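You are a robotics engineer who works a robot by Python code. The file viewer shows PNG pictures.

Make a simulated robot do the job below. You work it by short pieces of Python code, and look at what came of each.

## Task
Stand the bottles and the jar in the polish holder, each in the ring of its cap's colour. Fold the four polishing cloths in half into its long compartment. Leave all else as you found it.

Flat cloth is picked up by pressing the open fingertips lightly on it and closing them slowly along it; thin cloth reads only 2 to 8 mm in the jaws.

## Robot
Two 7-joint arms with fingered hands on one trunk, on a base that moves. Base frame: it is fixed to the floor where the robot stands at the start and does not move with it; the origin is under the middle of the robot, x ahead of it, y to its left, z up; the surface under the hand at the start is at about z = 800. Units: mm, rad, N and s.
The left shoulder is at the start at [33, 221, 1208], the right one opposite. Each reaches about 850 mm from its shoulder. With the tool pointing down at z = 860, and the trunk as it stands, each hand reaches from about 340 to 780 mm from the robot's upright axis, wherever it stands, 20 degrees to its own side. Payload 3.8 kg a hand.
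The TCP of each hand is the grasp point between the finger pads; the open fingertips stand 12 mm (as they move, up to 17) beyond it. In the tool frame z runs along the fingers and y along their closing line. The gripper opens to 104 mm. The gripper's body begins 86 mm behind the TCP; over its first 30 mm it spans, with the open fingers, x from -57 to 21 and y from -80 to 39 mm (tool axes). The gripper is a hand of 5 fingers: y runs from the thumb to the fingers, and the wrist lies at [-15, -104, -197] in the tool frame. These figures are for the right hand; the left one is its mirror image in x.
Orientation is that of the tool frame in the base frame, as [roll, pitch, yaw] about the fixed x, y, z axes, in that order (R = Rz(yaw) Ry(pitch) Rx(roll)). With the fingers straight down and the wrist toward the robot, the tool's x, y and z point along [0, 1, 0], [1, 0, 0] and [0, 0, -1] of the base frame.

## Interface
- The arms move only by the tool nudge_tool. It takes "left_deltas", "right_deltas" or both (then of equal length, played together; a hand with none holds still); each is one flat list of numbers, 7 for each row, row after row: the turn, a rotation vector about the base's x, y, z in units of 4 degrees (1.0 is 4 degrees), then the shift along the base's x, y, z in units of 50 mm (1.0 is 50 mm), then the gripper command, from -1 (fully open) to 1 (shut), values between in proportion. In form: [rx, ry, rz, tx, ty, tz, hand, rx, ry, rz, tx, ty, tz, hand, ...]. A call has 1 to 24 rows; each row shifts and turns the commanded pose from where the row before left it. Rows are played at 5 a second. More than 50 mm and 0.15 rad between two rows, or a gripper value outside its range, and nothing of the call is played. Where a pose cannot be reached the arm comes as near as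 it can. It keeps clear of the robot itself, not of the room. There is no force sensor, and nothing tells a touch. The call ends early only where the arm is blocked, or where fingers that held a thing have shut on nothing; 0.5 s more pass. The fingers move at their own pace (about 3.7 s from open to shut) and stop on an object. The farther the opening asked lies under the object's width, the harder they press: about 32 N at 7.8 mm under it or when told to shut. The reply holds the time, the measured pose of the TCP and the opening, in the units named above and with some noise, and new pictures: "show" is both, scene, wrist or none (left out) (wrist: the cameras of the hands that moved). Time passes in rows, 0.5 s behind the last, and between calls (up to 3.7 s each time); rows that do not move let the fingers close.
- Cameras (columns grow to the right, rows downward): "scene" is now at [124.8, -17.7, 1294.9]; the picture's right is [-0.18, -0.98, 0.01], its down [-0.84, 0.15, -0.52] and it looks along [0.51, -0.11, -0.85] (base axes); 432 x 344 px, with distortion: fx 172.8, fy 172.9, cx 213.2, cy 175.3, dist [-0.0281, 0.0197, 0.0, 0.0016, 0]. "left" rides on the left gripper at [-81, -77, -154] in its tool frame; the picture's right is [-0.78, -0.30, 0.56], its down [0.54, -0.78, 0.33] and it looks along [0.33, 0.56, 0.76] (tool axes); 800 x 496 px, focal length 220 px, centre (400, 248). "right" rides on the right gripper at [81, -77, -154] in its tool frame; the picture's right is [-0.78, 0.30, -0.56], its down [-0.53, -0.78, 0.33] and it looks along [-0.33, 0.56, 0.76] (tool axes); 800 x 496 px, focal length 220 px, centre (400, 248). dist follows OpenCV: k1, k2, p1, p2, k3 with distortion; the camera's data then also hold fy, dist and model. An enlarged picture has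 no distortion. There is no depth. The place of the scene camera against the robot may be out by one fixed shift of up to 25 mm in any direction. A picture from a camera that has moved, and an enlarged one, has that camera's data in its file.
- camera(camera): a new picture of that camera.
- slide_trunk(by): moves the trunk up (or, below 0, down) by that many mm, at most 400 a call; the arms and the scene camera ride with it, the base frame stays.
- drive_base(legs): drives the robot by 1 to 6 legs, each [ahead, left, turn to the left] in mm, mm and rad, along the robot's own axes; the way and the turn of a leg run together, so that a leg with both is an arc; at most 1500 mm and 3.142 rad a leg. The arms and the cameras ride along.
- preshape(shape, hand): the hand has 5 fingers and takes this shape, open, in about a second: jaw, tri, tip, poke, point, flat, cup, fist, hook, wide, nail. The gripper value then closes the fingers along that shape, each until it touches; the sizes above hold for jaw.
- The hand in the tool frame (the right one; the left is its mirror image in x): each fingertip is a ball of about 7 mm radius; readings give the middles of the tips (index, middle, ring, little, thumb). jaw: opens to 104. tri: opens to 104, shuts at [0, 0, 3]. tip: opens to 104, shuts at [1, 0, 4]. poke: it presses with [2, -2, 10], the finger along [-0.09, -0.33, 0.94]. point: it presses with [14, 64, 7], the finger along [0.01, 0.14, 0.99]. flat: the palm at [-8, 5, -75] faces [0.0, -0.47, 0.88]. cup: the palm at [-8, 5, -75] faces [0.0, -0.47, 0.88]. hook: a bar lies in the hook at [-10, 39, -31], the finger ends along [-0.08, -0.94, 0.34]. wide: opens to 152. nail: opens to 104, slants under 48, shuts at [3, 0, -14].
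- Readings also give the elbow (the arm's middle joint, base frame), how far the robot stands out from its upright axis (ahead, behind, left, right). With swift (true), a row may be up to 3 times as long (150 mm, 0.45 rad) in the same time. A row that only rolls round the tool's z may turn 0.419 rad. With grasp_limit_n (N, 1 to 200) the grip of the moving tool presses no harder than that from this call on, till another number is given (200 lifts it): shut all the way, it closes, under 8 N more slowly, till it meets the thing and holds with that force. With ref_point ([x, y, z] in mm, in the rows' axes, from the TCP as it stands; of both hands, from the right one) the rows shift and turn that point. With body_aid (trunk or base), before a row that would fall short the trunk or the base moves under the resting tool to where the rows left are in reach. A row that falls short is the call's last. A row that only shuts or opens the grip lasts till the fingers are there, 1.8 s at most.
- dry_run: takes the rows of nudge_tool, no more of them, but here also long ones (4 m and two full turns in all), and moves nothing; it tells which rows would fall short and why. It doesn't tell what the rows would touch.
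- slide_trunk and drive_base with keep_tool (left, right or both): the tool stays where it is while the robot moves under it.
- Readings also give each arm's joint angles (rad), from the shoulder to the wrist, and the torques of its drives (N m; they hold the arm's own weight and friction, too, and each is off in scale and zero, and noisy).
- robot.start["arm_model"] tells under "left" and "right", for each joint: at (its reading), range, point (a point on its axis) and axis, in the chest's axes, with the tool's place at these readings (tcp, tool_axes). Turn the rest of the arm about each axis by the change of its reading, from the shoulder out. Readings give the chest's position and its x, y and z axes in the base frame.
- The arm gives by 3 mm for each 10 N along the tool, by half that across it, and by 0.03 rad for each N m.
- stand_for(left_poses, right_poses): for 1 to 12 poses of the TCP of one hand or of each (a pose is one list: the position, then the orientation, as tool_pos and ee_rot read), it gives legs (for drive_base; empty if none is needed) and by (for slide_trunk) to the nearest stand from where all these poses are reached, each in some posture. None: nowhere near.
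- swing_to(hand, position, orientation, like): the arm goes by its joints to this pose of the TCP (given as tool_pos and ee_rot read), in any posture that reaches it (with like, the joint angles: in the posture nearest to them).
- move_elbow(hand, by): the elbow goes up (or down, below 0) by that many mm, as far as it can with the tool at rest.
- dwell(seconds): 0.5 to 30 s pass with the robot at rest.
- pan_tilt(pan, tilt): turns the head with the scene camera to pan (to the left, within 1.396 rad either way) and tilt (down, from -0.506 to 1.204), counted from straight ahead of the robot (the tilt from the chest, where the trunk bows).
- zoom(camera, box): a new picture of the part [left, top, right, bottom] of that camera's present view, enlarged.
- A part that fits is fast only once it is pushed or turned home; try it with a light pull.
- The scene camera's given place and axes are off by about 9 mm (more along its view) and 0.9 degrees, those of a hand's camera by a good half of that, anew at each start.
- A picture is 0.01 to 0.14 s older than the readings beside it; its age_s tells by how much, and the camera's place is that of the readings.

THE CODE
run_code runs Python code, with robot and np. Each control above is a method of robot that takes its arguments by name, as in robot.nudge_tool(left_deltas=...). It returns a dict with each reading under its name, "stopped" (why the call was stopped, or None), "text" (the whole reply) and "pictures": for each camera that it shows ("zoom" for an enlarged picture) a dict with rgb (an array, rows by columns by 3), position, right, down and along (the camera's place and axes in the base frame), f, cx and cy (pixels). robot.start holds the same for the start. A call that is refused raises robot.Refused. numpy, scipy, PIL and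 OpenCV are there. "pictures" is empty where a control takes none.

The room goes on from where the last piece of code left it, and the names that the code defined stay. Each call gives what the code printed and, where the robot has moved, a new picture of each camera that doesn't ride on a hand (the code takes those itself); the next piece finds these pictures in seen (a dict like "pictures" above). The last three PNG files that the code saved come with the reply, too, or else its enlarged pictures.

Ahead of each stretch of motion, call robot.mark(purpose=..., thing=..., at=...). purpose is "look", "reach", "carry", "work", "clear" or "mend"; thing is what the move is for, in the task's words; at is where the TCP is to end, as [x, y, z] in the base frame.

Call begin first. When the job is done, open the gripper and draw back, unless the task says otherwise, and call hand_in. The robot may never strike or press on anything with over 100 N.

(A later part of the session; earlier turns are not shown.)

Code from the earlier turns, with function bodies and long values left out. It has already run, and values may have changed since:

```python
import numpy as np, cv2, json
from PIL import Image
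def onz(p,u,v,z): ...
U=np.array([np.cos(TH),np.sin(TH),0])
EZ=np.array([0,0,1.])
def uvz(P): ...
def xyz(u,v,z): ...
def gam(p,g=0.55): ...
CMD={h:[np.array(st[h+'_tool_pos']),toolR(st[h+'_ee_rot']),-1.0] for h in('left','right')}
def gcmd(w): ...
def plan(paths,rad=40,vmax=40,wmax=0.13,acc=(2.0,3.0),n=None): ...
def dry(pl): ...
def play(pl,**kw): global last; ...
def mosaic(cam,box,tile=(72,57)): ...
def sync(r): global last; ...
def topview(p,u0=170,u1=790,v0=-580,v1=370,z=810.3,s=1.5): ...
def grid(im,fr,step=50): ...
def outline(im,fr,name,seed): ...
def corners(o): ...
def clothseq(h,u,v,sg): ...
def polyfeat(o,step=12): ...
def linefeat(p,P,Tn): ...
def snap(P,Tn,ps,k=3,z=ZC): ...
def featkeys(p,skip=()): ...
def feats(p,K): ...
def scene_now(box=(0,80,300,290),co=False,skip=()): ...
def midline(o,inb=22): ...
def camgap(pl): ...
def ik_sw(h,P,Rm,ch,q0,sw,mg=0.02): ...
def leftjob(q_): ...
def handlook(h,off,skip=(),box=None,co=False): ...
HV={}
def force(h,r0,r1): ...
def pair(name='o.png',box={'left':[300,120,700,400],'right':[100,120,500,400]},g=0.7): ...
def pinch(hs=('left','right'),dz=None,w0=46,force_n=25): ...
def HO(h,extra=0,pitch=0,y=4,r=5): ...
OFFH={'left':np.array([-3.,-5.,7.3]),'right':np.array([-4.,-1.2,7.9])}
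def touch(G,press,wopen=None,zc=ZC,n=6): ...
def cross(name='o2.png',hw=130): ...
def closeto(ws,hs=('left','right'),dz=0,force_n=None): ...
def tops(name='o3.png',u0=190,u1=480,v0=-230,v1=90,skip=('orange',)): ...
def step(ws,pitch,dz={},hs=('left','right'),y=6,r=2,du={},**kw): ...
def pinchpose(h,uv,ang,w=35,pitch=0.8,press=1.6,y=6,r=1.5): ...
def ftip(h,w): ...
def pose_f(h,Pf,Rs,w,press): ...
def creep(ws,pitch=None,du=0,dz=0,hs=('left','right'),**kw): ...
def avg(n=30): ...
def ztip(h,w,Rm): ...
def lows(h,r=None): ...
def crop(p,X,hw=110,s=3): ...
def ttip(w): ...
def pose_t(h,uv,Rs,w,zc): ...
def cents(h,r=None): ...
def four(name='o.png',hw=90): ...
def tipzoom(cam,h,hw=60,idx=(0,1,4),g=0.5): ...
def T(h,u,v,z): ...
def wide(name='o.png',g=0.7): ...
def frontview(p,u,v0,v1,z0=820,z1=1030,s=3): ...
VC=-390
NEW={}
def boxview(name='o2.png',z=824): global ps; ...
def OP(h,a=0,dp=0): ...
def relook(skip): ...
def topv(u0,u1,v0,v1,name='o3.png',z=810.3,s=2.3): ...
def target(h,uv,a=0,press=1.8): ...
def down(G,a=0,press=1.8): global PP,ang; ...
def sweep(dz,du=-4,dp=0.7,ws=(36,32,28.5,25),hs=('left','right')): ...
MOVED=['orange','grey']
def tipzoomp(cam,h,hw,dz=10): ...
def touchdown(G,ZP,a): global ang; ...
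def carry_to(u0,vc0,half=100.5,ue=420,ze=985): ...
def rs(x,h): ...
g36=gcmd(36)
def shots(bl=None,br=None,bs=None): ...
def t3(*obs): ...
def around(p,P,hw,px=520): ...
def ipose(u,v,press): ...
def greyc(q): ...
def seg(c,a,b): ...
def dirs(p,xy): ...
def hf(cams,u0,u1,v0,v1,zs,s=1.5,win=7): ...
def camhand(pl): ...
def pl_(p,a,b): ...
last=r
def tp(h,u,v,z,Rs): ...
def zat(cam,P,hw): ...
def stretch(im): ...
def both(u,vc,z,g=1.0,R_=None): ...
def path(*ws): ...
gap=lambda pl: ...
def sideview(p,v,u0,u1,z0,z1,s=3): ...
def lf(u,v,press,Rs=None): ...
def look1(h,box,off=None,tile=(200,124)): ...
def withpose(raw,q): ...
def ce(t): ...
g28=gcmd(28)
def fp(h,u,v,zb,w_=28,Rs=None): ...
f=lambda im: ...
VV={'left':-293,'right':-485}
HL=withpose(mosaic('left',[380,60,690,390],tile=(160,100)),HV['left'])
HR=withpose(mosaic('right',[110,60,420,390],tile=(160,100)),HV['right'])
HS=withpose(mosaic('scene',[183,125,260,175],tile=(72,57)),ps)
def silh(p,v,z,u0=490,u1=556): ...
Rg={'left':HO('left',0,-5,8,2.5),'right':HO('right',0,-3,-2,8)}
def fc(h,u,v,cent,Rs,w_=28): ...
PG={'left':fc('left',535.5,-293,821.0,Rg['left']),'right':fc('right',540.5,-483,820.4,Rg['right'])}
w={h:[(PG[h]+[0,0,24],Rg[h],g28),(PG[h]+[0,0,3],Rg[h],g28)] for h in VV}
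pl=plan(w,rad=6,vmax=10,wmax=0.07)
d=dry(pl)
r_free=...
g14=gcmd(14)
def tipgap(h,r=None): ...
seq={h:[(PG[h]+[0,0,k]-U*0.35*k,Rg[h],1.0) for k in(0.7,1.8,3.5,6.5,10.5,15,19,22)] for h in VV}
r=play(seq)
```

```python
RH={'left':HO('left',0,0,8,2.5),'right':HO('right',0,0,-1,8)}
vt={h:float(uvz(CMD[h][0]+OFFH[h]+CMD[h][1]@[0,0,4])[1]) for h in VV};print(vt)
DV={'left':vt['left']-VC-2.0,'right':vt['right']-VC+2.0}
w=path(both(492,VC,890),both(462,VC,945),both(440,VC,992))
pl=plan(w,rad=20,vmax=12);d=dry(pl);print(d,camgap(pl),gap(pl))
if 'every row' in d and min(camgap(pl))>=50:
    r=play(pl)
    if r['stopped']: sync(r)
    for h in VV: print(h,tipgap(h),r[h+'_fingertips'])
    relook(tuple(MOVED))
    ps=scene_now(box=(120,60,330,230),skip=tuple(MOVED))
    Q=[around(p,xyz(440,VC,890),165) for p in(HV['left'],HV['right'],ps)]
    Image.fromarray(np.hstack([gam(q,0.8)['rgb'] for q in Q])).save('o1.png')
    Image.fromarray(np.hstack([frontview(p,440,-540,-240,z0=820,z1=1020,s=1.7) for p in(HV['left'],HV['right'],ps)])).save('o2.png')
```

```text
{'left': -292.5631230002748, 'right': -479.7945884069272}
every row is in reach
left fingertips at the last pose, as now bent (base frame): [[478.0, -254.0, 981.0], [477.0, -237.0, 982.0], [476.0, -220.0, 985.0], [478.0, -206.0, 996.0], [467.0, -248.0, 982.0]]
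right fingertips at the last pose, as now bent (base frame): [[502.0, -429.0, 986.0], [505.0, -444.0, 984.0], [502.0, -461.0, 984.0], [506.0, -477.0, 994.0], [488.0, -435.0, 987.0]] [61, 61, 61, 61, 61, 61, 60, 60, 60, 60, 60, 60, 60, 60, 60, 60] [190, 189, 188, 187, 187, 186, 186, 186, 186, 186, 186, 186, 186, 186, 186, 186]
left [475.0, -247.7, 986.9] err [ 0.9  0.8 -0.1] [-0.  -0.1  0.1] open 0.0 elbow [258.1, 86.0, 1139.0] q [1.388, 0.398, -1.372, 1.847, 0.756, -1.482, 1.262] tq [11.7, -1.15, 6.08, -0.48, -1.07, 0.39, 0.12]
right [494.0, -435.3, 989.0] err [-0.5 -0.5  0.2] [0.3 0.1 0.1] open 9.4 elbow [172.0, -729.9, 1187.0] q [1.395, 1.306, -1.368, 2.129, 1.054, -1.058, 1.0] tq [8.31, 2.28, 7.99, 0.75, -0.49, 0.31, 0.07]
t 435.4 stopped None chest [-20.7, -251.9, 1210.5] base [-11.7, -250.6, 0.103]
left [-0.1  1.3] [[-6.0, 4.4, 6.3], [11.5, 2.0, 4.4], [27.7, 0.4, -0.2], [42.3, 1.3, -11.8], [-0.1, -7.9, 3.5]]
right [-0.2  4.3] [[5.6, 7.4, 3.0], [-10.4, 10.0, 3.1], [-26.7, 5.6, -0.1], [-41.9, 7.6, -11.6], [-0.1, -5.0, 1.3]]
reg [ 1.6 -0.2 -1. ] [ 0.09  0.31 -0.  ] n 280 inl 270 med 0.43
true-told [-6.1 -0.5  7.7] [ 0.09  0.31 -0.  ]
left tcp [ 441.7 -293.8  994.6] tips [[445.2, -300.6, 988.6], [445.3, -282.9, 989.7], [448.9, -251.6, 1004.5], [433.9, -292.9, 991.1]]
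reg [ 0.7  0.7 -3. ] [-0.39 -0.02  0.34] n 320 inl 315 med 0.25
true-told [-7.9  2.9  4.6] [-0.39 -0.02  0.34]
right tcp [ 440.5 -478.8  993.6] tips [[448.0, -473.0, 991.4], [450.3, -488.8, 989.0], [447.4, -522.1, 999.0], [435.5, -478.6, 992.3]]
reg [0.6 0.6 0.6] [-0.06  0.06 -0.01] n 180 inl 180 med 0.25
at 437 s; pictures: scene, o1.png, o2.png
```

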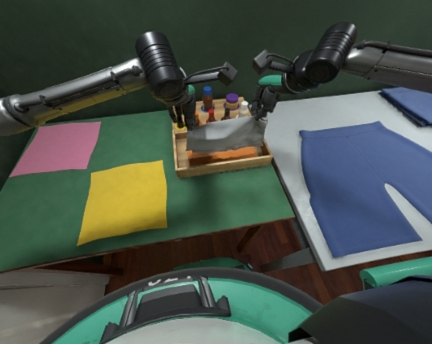

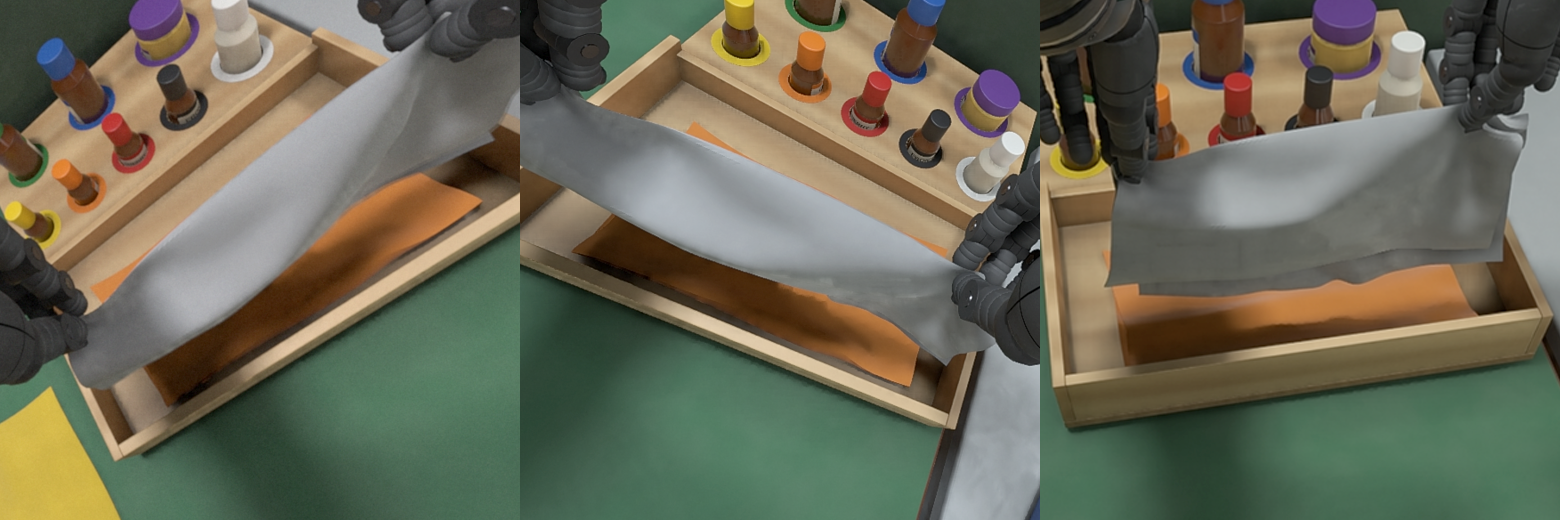

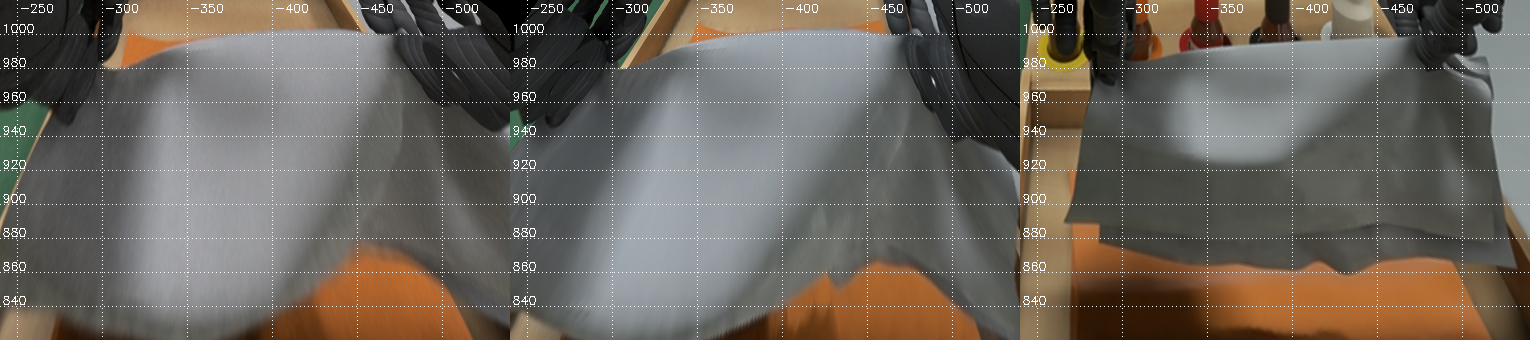

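```python
NEWp=dict(NEW)
Z3=[zat('left',xyz(435,-515,885),45),zat('right',xyz(435,-510,885),45),zat('scene',xyz(435,-510,885),45),zat('left',xyz(435,-275,895),45),zat('right',xyz(435,-275,895),45),zat('scene',xyz(435,-275,895),45)]
Z3=[withpose(z_,{'left':HV['left'],'right':HV['right'],'scene':ps}[c]) for z_,c in zip(Z3,('left','right','scene')*2)]
Q=[around(z_,xyz(435,v,890),42) for z_,v in zip(Z3,(-512,)*3+(-275,)*3)]
I=[gam(q,0.7)['rgb'] for q in Q];Image.fromarray(np.vstack([np.hstack(I[:3]),np.hstack(I[3:])])).save('o1.png')
```

```text
at 437 s; pictures: o1.png
```

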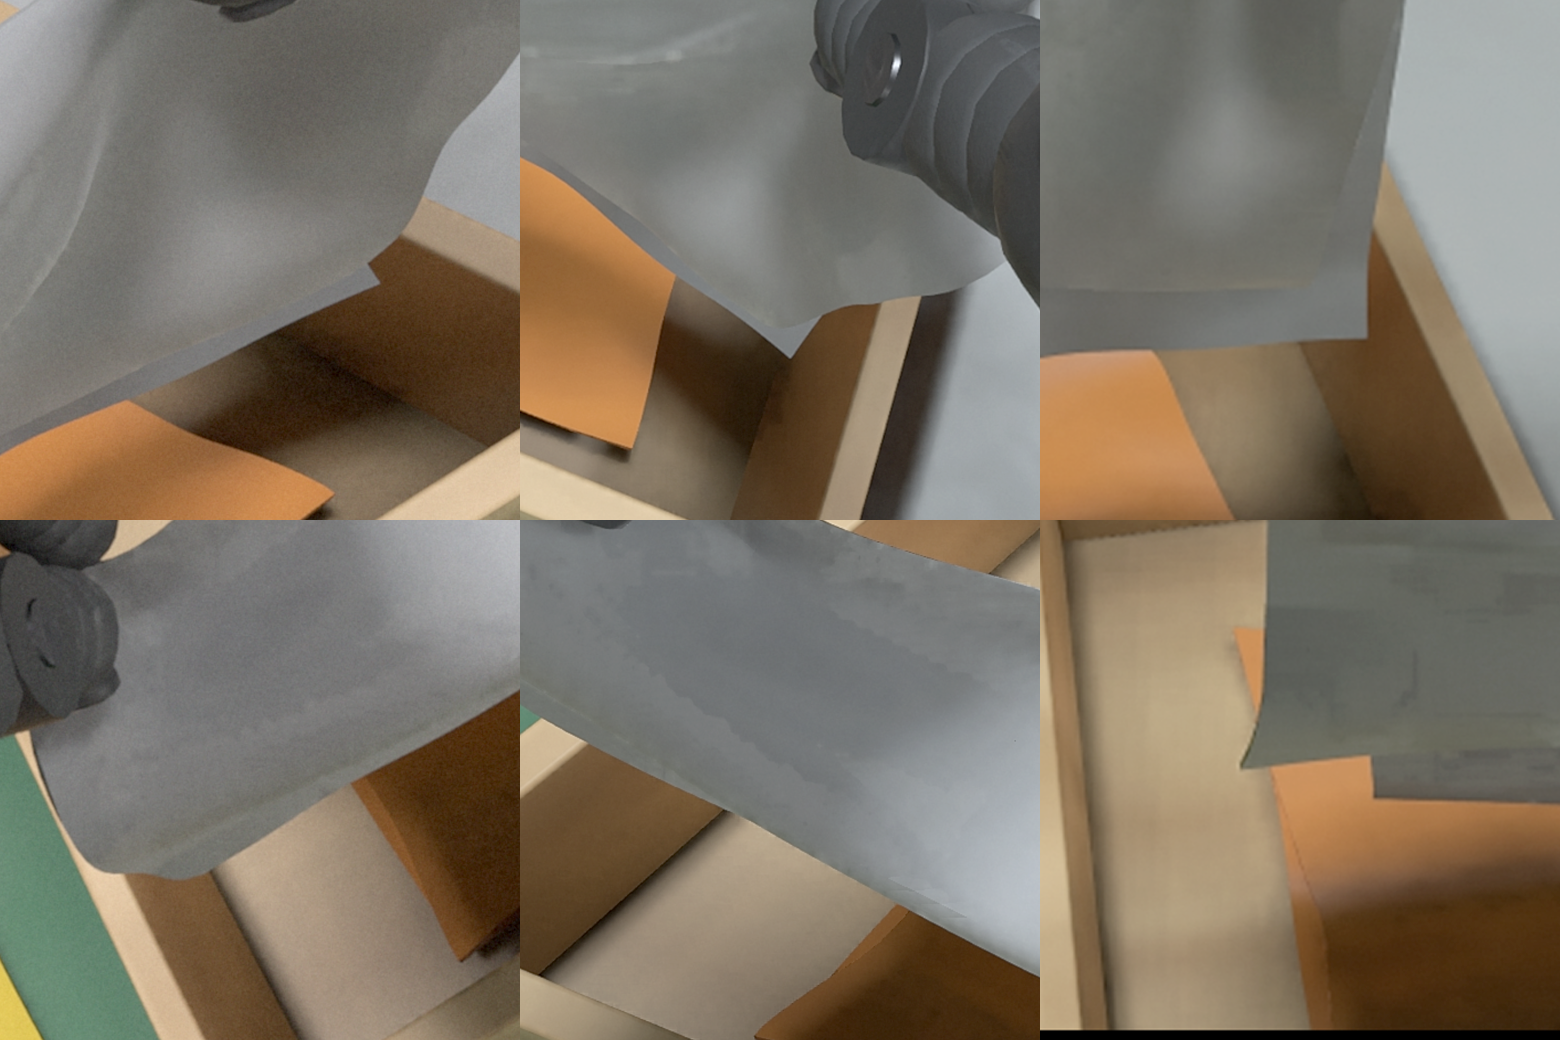

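```python
OFFH['left']=np.array([-6.4,-0.4,8.2]);OFFH['right']=np.array([-8.6,2.9,6.0])
w=path(both(392,VC,1000),both(372,VC,978),both(378,VC,954),both(440,VC,930),both(492,VC,884),both(533,VC,845))
pl=plan(w,rad=14,vmax=15);d=dry(pl);print(d,camgap(pl),gap(pl))
if 'every row' in d and min(camgap(pl))>=50:
    robot.mark(purpose="work",thing="grey polishing cloth",at=[float(x) for x in w['right'][-1][0]])
    r=play(pl)
    if r['stopped']: sync(r)
    for h in VV: print(h,tipgap(h))
    relook(tuple(MOVED));boxview(z=828)
```

```text
every row is in reach
left fingertips at the last pose, as now bent (base frame): [[571.0, -245.0, 835.0], [569.0, -228.0, 835.0], [568.0, -211.0, 839.0], [570.0, -196.0, 850.0], [559.0, -239.0, 836.0]]
right fingertips at the last pose, as now bent (base frame): [[594.0, -420.0, 840.0], [597.0, -435.0, 838.0], [595.0, -452.0, 839.0], [598.0, -468.0, 848.0], [580.0, -426.0, 841.0]] [61, 61, 61, 61, 61, 61, 61, 61, 61, 61, 61, 61, 61, 61, 61, 61, 61, 61, 61, 61, 61, 61] [186, 186, 186, 186, 186, 186, 186, 186, 186, 186, 186, 186, 186, 186, 186, 186, 186, 186, 186, 186, 186, 186]
left [566.8, -239.0, 839.9] err [ 0.6  0.3 -0.9] [-0. -0.  0.] open 0.0 elbow [256.1, 39.0, 1089.9] q [1.225, 0.237, -1.487, 1.297, 0.62, -1.061, 1.122] tq [13.12, -1.26, 5.48, 1.67, -1.02, 0.44, 0.2]
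right [586.3, -425.9, 843.5] err [-0.4 -0.2  0.5] [0.2 0.  0.1] open 9.4 elbow [239.0, -671.9, 1136.0] q [1.26, 0.967, -1.543, 1.595, 0.89, -0.737, 0.974] tq [10.6, 2.47, 8.21, 1.34, -0.45, 0.45, 0.11]
t 441.5 stopped None chest [-20.6, -252.1, 1211.0] base [-11.7, -250.6, 0.103]
left [-0.1  1.3]
right [-0.2  3.8]
reg [-0.6 -0.3  0.8] [ 0.07  0.16 -0.11] n 205 inl 204 med 0.23
true-told [-7.3 -0.7  8.9] [ 0.07  0.16 -0.11]
left tcp [ 532.8 -294.3  848.8] tips [[536.3, -301.1, 842.8], [536.3, -283.4, 843.9], [540.0, -252.1, 858.7], [524.9, -293.5, 845.3]]
reg [-0.7  0.3  0.4] [-0.33  0.07  0.42] n 231 inl 231 med 0.2
true-told [-9.1  2.8  6.6] [-0.33  0.07  0.42]
right tcp [ 532.1 -478.6  850.1] tips [[539.6, -472.7, 847.9], [540.6, -489.6, 845.5], [539.0, -521.8, 855.6], [527.1, -478.4, 848.8]]
reg [-0.7 -0.4 -0.8] [-0.   -0.07  0.04] n 201 inl 197 med 0.22
at 441 s; pictures: scene, o2.png
```

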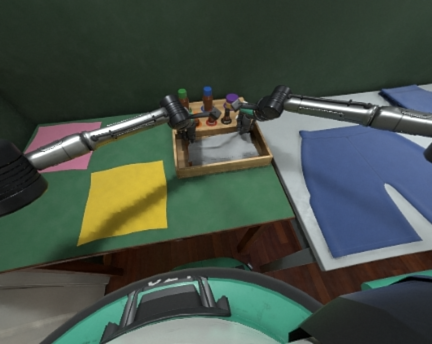

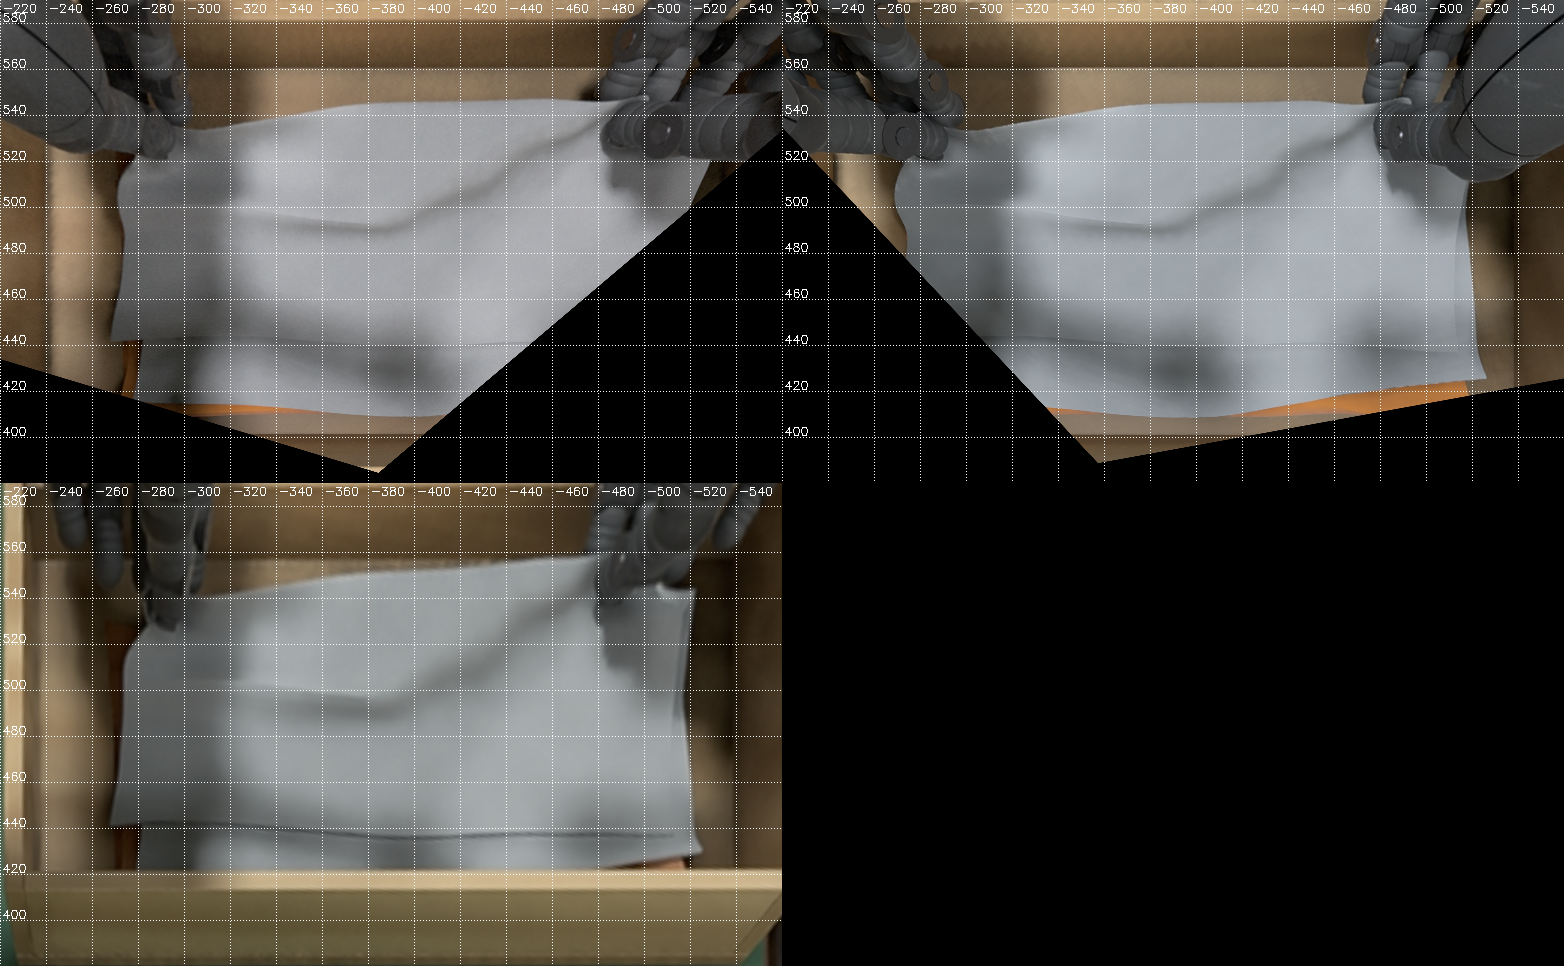

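```python
def hires():
    global HL,HR,HS
    HL=withpose(mosaic('left',[380,60,760,440],tile=(200,124)),HV['left']);HR=withpose(mosaic('right',[40,60,420,440],tile=(200,124)),HV['right'])
    HS=withpose(mosaic('scene',[183,125,260,175],tile=(72,57)),ps)
hires()
uu,vv,Z,Cq=hf([HL,HR,HS],410,550,-520,-260,np.arange(818,875,1.0),win=4,s=1.5)
print('u',list(range(425,541,10)))
for v in range(-280,-510,-25):
    j=np.argmin(abs(vv[0]-v));print(v,' '.join('%d%s'%(Z[np.argmin(abs(uu[:,0]-u)),j],' ' if Cq[np.argmin(abs(uu[:,0]-u)),j]>0.7 else '?') for u in range(425,541,10)))
Image.fromarray(cv2.resize(gam(HS,1.2)['rgb'],None,fx=2.6,fy=2.6,interpolation=cv2.INTER_CUBIC)).save('z1.png')
Q=[around(p,xyz(480,VC,835),135,px=760) for p in(HL,HR)];Image.fromarray(np.hstack([gam(q,1.3)['rgb'] for q in Q])).save('z2.png')
```

```text
u [425, 435, 445, 455, 465, 475, 485, 495, 505, 515, 525, 535]
-280 830? 840? 865? 874? 821  828  826  828  834  837  837? 832?
-305 868? 849? 851? 823? 823  823  823  818? 832  832? 827? 865?
-330 831  823  821  824? 824  822  826  832  831  828  824  818?
-355 864  823  818  825  824  823  823  833  870  859? 837  871?
-380 828  824  825  825  821? 859? 824  832  834? 833? 839  847 
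-405 830  822  821? 867  822  818? 822  829  836  844  844  847 
-430 822  818  832  874  825  822  821? 825? 826  837  843  847 
-455 848? 818? 829? 821  834  824? 824  824  826  829  843  840 
-480 843? 818? 818  828? 827  825  839  831  829  818  835  854?
-505 827? 836? 846? 843? 846? 874? 826  834  836? 833? 869? 866?
at 441 s; pictures: z1.png, z2.png
```

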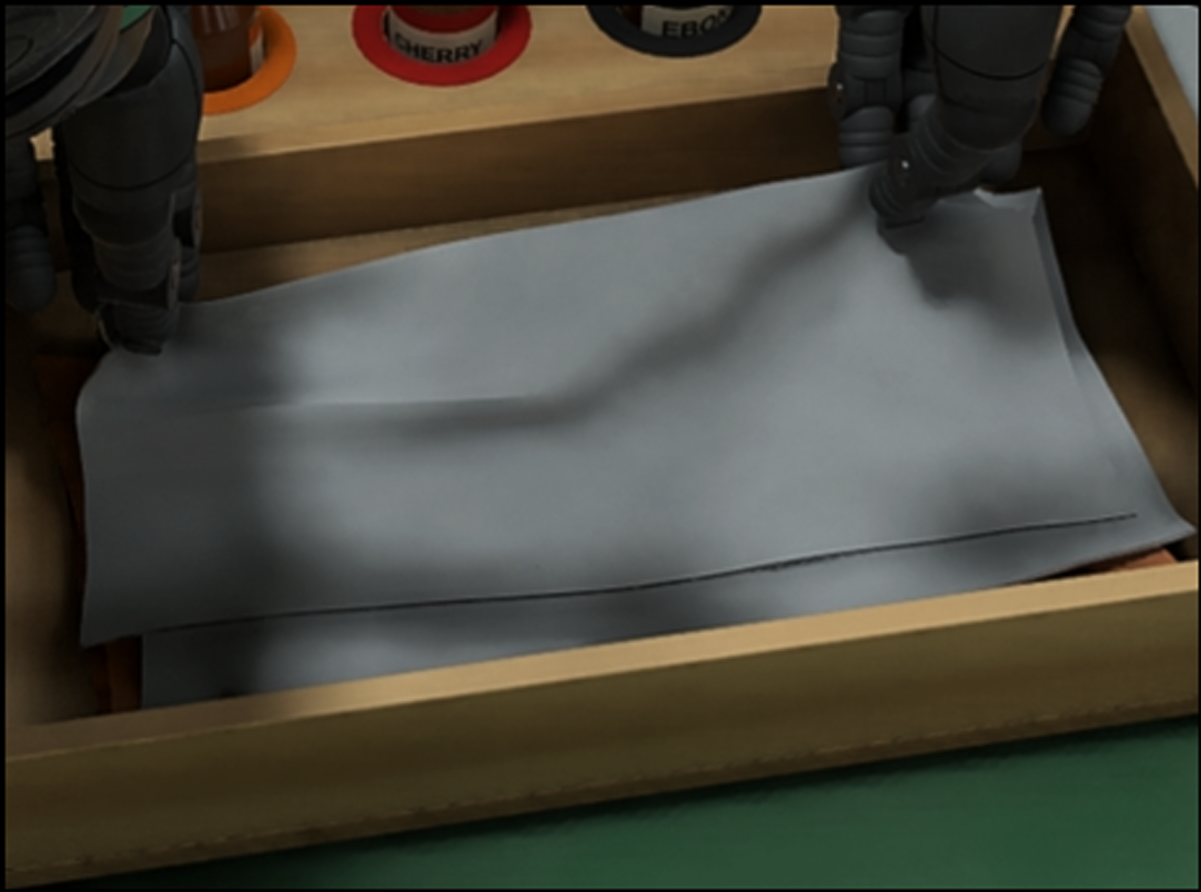

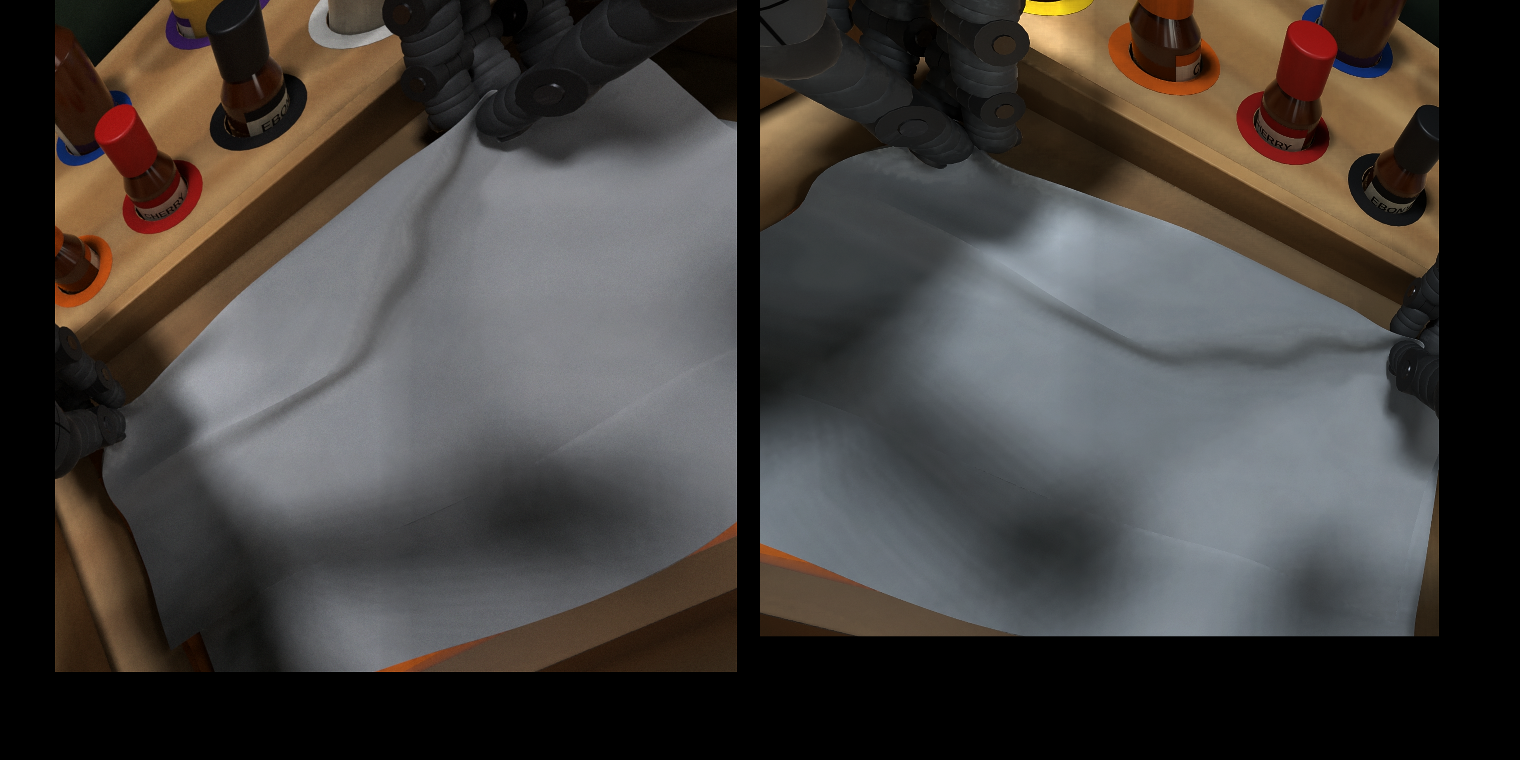

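```python
w=path(both(515,VC,868),both(475,VC,912),both(434,VC,934))
pl=plan(w,rad=14,vmax=13);d=dry(pl);print(d,camgap(pl))
if 'every row' in d:
    robot.mark(purpose="work",thing="grey polishing cloth",at=[float(x) for x in w['right'][-1][0]])
    r=play(pl)
    if r['stopped']: sync(r)
    for h in VV: print(h,tipgap(h))
    relook(tuple(MOVED));ps=scene_now(box=(120,60,330,230),skip=tuple(MOVED));hires()
    Q=[around(p,xyz(425,VC,850),150) for p in(HL,HR,ps)]
    Image.fromarray(np.hstack([gam(q,0.8)['rgb'] for q in Q])).save('o1.png')
```

```text
every row is in reach
left fingertips at the last pose, as now bent (base frame): [[472.0, -255.0, 924.0], [471.0, -238.0, 924.0], [469.0, -221.0, 928.0], [471.0, -206.0, 939.0], [460.0, -248.0, 925.0]]
right fingertips at the last pose, as now bent (base frame): [[495.0, -429.0, 929.0], [498.0, -445.0, 927.0], [496.0, -461.0, 928.0], [499.0, -478.0, 938.0], [482.0, -436.0, 931.0]] [61, 61, 61, 61, 61, 61, 61, 61, 61, 61, 61, 61, 61]
left [468.4, -248.0, 929.2] err [ 0.8  1.2 -0.6] [-0.  -0.1  0.1] open 0.0 elbow [250.0, 88.2, 1115.8] q [1.311, 0.41, -1.457, 1.841, 0.653, -1.401, 1.314] tq [11.38, -1.31, 6.12, 0.68, -1.02, 0.45, 0.13]
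right [487.5, -434.9, 932.3] err [-0.7  0.6  0.3] [0.1 0.  0.1] open 9.4 elbow [169.9, -730.0, 1174.9] q [1.312, 1.302, -1.456, 2.126, 0.899, -0.949, 1.084] tq [7.67, 2.98, 7.84, 1.13, -0.43, 0.35, 0.03]
t 444.7 stopped None chest [-20.4, -252.0, 1209.8] base [-11.7, -250.6, 0.103]
left [-0.1  1.3]
right [-0.2  3.8]
reg [ 0.4 -1.   0.3] [ 0.21  0.24 -0.  ] n 255 inl 244 med 0.36
true-told [-6.7 -0.9  8.5] [ 0.21  0.24 -0.  ]
left tcp [ 434.6 -293.7  937.7] tips [[438.1, -300.5, 931.6], [438.1, -282.8, 932.8], [441.8, -251.5, 947.6], [426.7, -292.9, 934.2]]
reg [ 0.3  0.6 -1. ] [-0.31 -0.05  0.33] n 299 inl 299 med 0.27
true-told [-7.9  3.1  5.3] [-0.31 -0.05  0.33]
right tcp [ 434.1 -477.5  937.6] tips [[441.6, -471.6, 935.4], [442.7, -488.5, 933.0], [441.1, -520.7, 943.2], [429.1, -477.3, 936.3]]
reg [0.4 1.5 0.5] [-0.17  0.06 -0.01] n 179 inl 178 med 0.35
at 445 s; pictures: scene, o1.png
```

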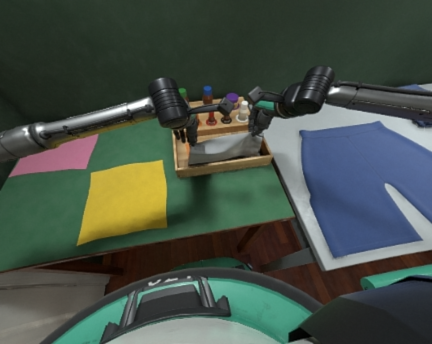

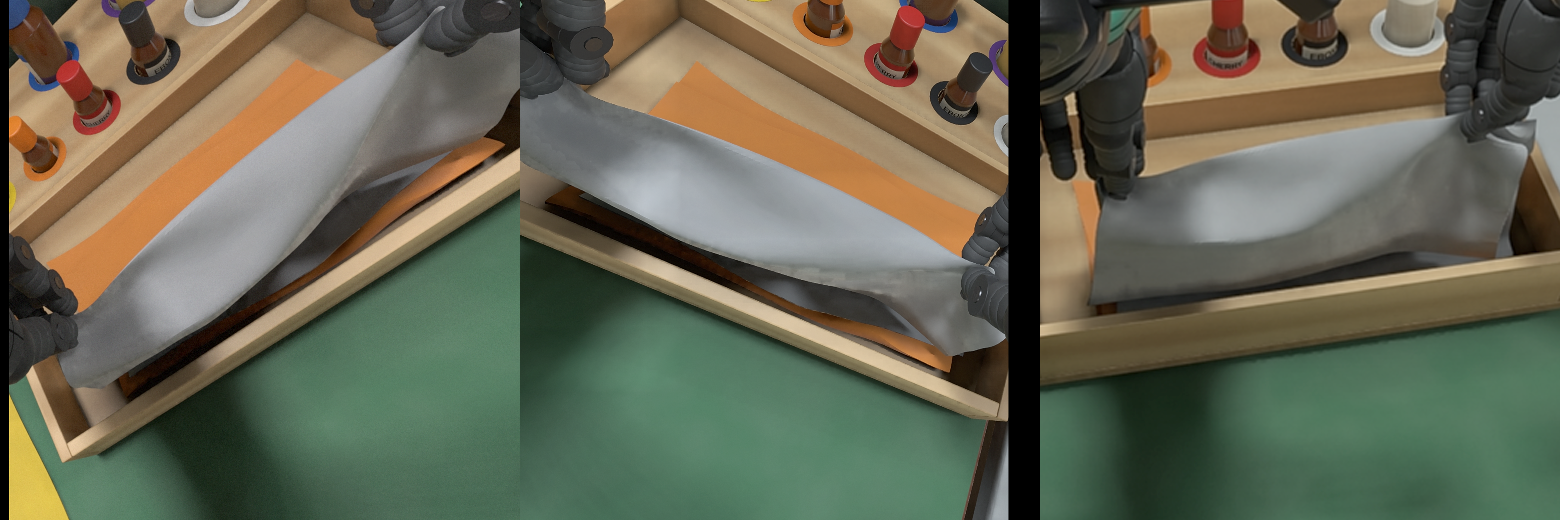

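```python
Z3=[zat('left',xyz(425,-500,838),50),zat('right',xyz(425,-500,838),50),zat('scene',xyz(425,-500,838),50),zat('left',xyz(420,-290,842),50),zat('right',xyz(420,-290,842),50),zat('scene',xyz(420,-290,842),50)]
Z3=[withpose(z_,{'left':HV['left'],'right':HV['right'],'scene':ps}[c]) for z_,c in zip(Z3,('left','right','scene')*2)]
Q=[around(z_,xyz(423,v,840),48) for z_,v in zip(Z3,(-497,)*3+(-292,)*3)]
I=[gam(q,0.65)['rgb'] for q in Q];Image.fromarray(np.vstack([np.hstack(I[:3]),np.hstack(I[3:])])).save('o1.png')
```

```text
at 445 s; pictures: o1.png
```

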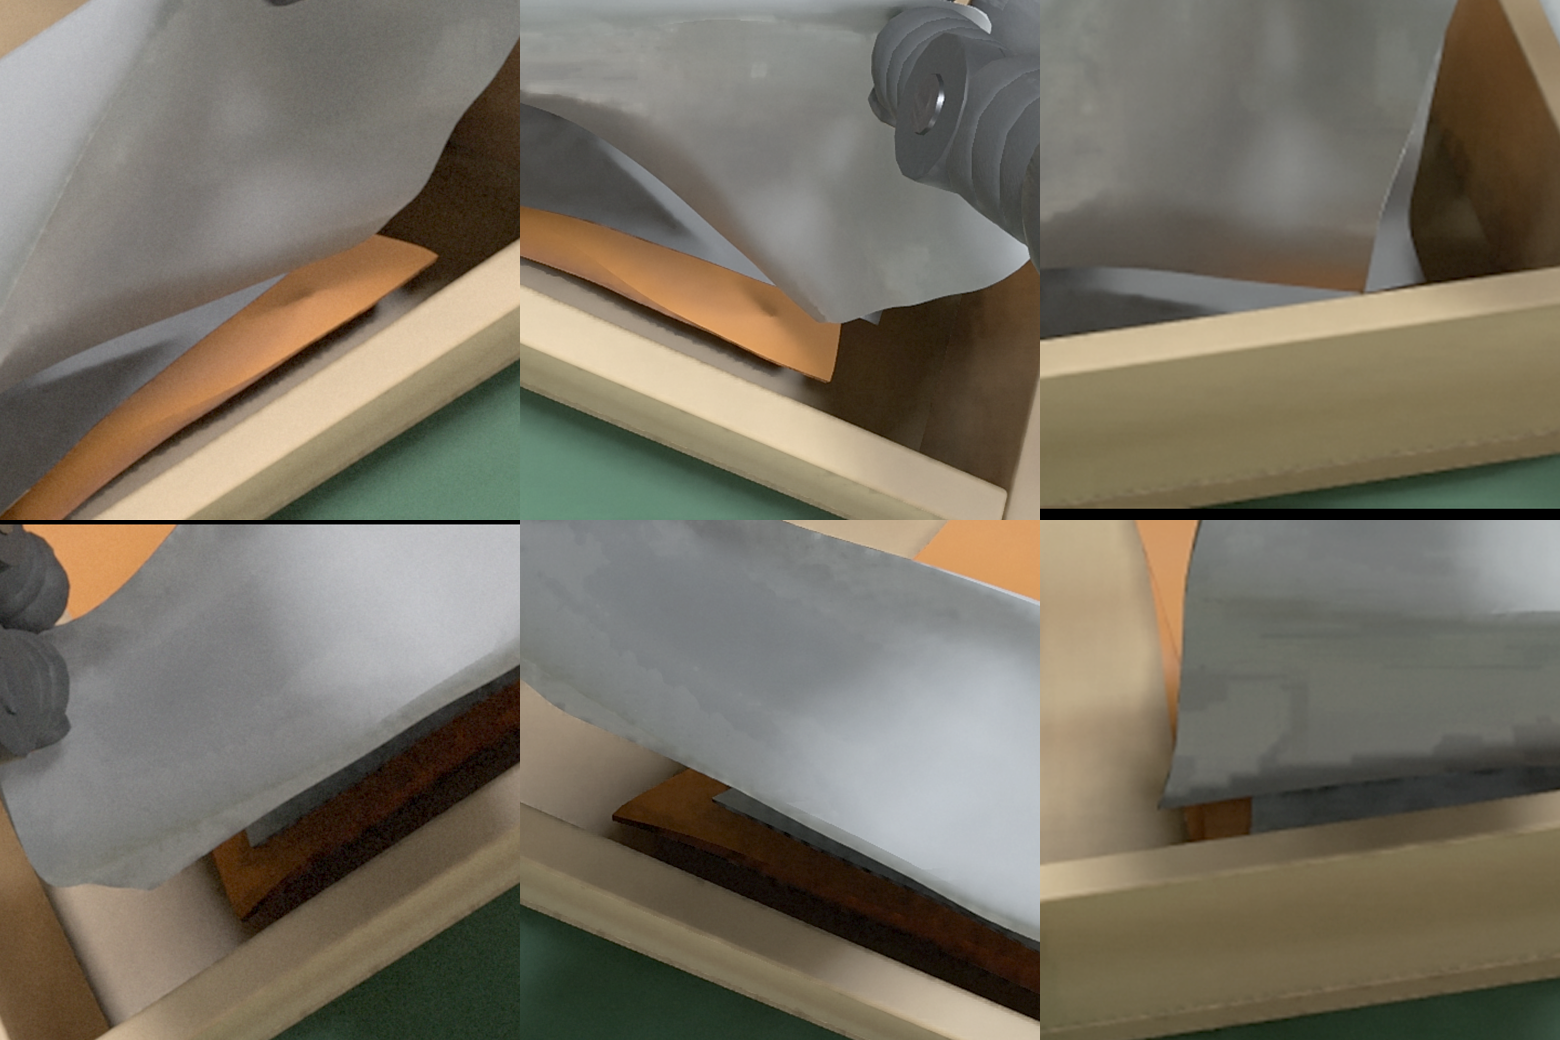

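```python
print('top R',t3((Q[1],315,322),(Q[2],325,292)),t3((Q[0],376,234),(Q[2],325,292)))
print('under R',onz(Q[1],359,324,826) if False else t3((Q[1],359,324),(Q[2],385,290)))
print('top L',t3((Q[3],152,370),(Q[5],119,288)))
print('under L',t3((Q[3],252,327),(Q[4],192,280)))
print('orange NL',t3((Q[3],247,402),(Q[4],92,298)),'NR',t3((Q[0],437,258),(Q[1],310,382)))
```

```text
top R (array([ 418.6, -511.6,  833.3]), [1.7, 1.7]) (array([ 415. , -508.5,  839.7]), [1.7, 1.7])
under R (array([ 423.4, -525.4,  824.7]), [0.1, 0.1])
top L (array([ 415.7, -265.9,  847.3]), [0.1, 0.1])
under L (array([ 417. , -281. ,  828.9]), [0.4, 0.4])
orange NL (array([ 406. , -274.3,  833.7]), [0.8, 0.8]) NR (array([ 408.7, -517.3,  830.1]), [0.1, 0.1])
at 445 s; pictures: none, as the robot has not moved
```

```python
OFFH['left']=np.array([-7,-0.8,8.7]);OFFH['right']=np.array([-8.6,3.0,6.0])
LP={'left':[(439,913),(461,907),(490,885),(510,862),(520,846)],'right':[(440,924),(465,914),(493,891),(512,866),(521,847)]}
w={h:[(tp(h,u,VC+DV[h],z_,RH[h]),RH[h],1.0) for u,z_ in LP[h]] for h in LP}
pl=plan(w,rad=7,vmax=11);d=dry(pl);print(d,camgap(pl),gap(pl))
if 'every row' in d:
    r=play(pl)
    if r['stopped']: sync(r)
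    for h in VV: print(h,tipgap(h))
    relook(tuple(MOVED));boxview(z=828)
```

```text
every row is in reach
left fingertips at the last pose, as now bent (base frame): [[558.0, -246.0, 836.0], [557.0, -229.0, 836.0], [556.0, -211.0, 839.0], [557.0, -197.0, 851.0], [546.0, -239.0, 837.0]]
right fingertips at the last pose, as now bent (base frame): [[582.0, -421.0, 842.0], [584.0, -436.0, 840.0], [582.0, -453.0, 841.0], [586.0, -469.0, 851.0], [568.0, -427.0, 844.0]] [61, 62, 64, 63, 63, 63, 63, 63, 63, 62, 62, 62, 62, 61, 61] [186, 187, 187, 187, 187, 187, 187, 187, 187, 187, 187, 187, 187, 187, 187]
left [554.7, -239.3, 841.0] err [ 0.9  0.9 -0.3] [-0. -0.  0.] open 0.0 elbow [255.1, 46.9, 1090.9] q [1.23, 0.265, -1.506, 1.361, 0.611, -1.082, 1.164] tq [13.01, -1.57, 5.62, 0.53, -1.08, 0.51, 0.18]
right [574.7, -426.0, 845.4] err [-0.   0.9  0.4] [0.1 0.1 0.1] open 9.4 elbow [232.2, -678.9, 1136.0] q [1.241, 0.998, -1.525, 1.651, 0.862, -0.752, 0.998] tq [10.49, 3.16, 7.96, 2.14, -0.48, 0.35, 0.08]
t 448.9 stopped None chest [-20.8, -251.7, 1211.3] base [-11.7, -250.6, 0.103]
left [-0.1  1.3]
right [-0.2  4.3]
reg [-0.1  0.3  0.5] [ 0.05  0.16 -0.07] n 212 inl 212 med 0.27
true-told [-7.5 -0.5  9. ] [ 0.05  0.16 -0.07]
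left tcp [ 520.6 -293.2  850. ] tips [[524.0, -300.0, 844.0], [524.1, -282.3, 845.1], [527.8, -251.0, 859.9], [512.7, -292.4, 846.5]]
reg [-0.6  0.2  0.5] [-0.32  0.06  0.38] n 232 inl 232 med 0.2
true-told [-9.   2.9  6.7] [-0.32  0.06  0.38]
right tcp [ 520.6 -477.5  852.1] tips [[528.1, -471.7, 849.9], [530.2, -487.7, 847.0], [527.5, -520.7, 857.6], [515.6, -477.3, 850.8]]
reg [-0.8 -0.4 -1.6] [ 0.11 -0.14 -0.04] n 214 inl 213 med 0.2
at 449 s; pictures: scene, o2.png
```

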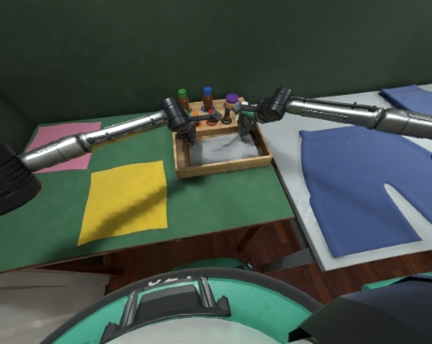

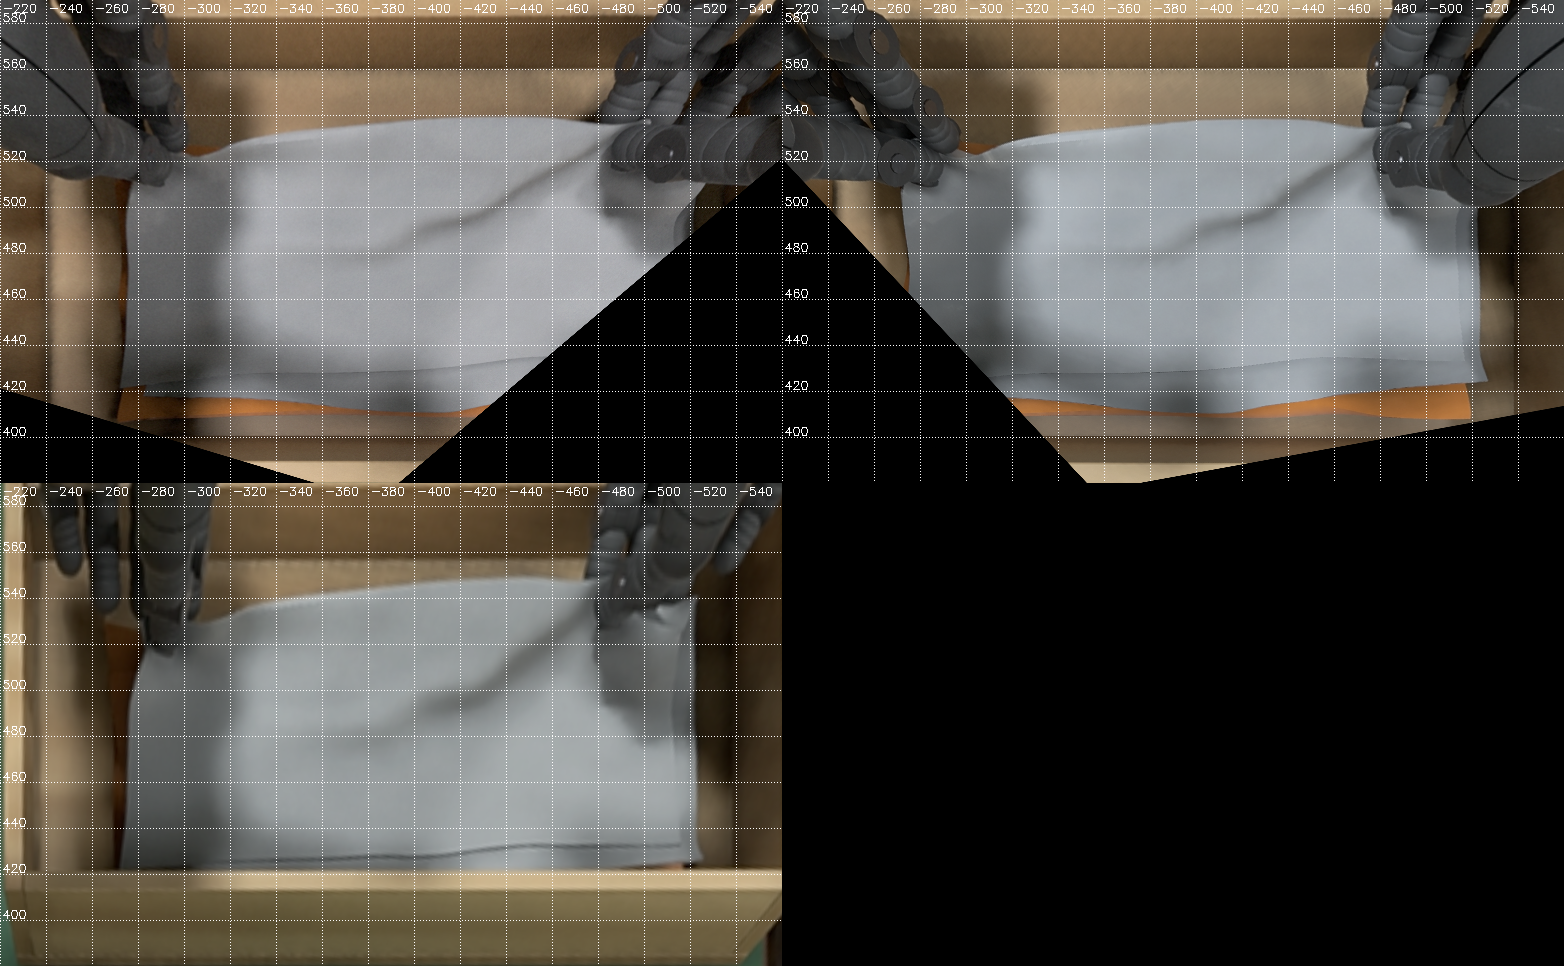

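```python
ps=scene_now(box=(0,100,300,290),skip=tuple(MOVED))
im,fr=topview(ps,190,500,-220,110,z=810.3,s=2.5)
oy=outline(im,fr,'yellow',(350,-50));print({k:v.round(1) for k,v in corners(oy).items()})
G,ang=midline(oy,22);print(G,ang)
g=grid(im,fr)
for h in G: cv2.circle(g,(int((fr[1]-G[h][1])*fr[2]),int((fr[0]-G[h][0])*fr[2])),6,(255,0,0),2)
Image.fromarray(g).save('o1.png')
```

```text
reg [-0.2  0.3 -0.7] [-0.03 -0.05 -0.02] n 356 inl 354 med 0.24
{'FL': array([464.8,  66. ]), 'FR': array([ 477.6, -175.6]), 'NR': array([ 231.2, -182.4]), 'NL': array([224.8,  60.4])}
{'left': array([348.48531641,  38.02087138]), 'right': array([ 356.18819914, -165.11310748])} 2.269825372685096
at 449 s; pictures: o1.png
```

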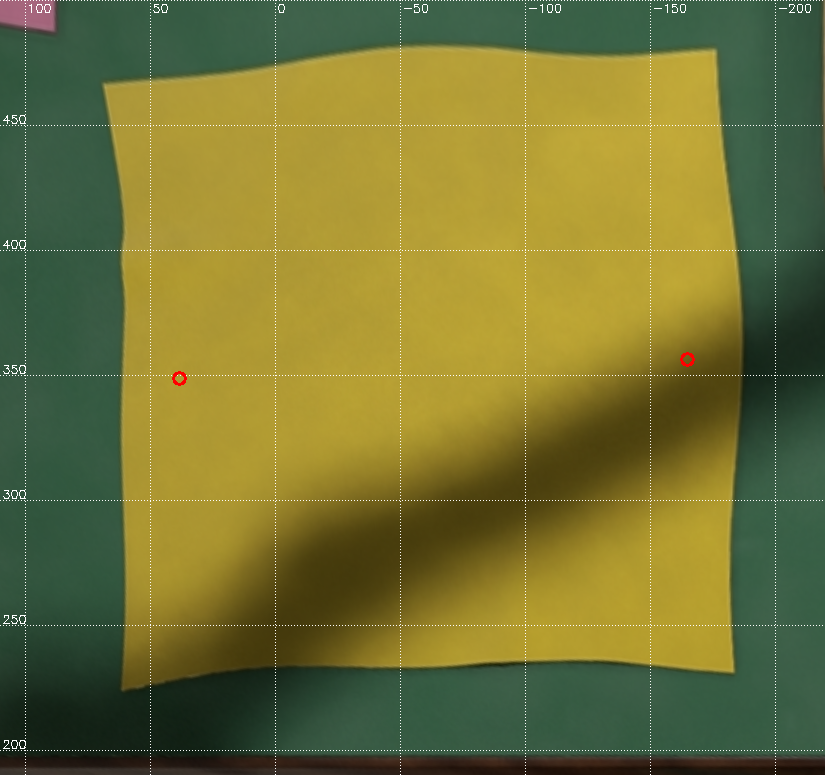

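```python
B0={h:CMD[h][0].copy() for h in('left','right')}
seq={h:[(B0[h]-U*b+EZ*z_,RH[h],g36) for b,z_ in((0,0),(0,1),(0,3.5),(1,7),(2,13),(4,22),(7,35),(12,50),(19,62),(26,68))] for h in B0}
robot.mark(purpose="clear",thing="grey polishing cloth",at=[float(x) for x in seq['right'][-1][0]])
r=play(seq)
if r['stopped']: sync(r)
relook(tuple(MOVED));boxview(z=828)
```

```text
left [528.9, -242.0, 908.5] err [ 1.   0.8 -0.8] [-0.  -0.   0.2] open 35.4 elbow [257.1, 69.1, 1115.0] q [1.312, 0.339, -1.459, 1.581, 0.675, -1.251, 1.196] tq [13.72, -1.49, 5.87, 0.38, -1.07, 0.51, 0.04]
right [548.3, -429.6, 913.1] err [-0.6 -0.1  0.1] [0.2 0.  0.1] open 35.2 elbow [211.1, -703.0, 1164.0] q [1.342, 1.131, -1.496, 1.862, 0.941, -0.888, 1.0] tq [10.14, 2.29, 8.48, 1.15, -0.35, 0.37, 0.01]
t 452.3 stopped None chest [-20.3, -251.9, 1210.7] base [-11.7, -250.6, 0.103]
reg [ 0.4  0.6 -0.1] [-0.04  0.25 -0.02] n 233 inl 221 med 0.37
true-told [-7.2 -0.3  8.3] [-0.04  0.25 -0.02]
left tcp [ 494.9 -293.2  916.8] tips [[518.8, -302.9, 913.1], [520.7, -285.5, 912.3], [527.3, -254.2, 927.1], [468.8, -289.6, 912.8]]
reg [-0.5  0.2 -0.7] [-0.35 -0.    0.39] n 265 inl 264 med 0.2
true-told [-8.7  2.8  5.6] [-0.35 -0.    0.39]
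right tcp [ 494.3 -478.6  918.7] tips [[518.8, -472.2, 914.4], [518.9, -489.3, 913.4], [521.9, -523.3, 923.8], [468.6, -477.1, 915.7]]
reg [ 0.5 -0.8  1.8] [0.05 0.12 0.04] n 236 inl 236 med 0.28
at 452 s; pictures: scene, o2.png
```

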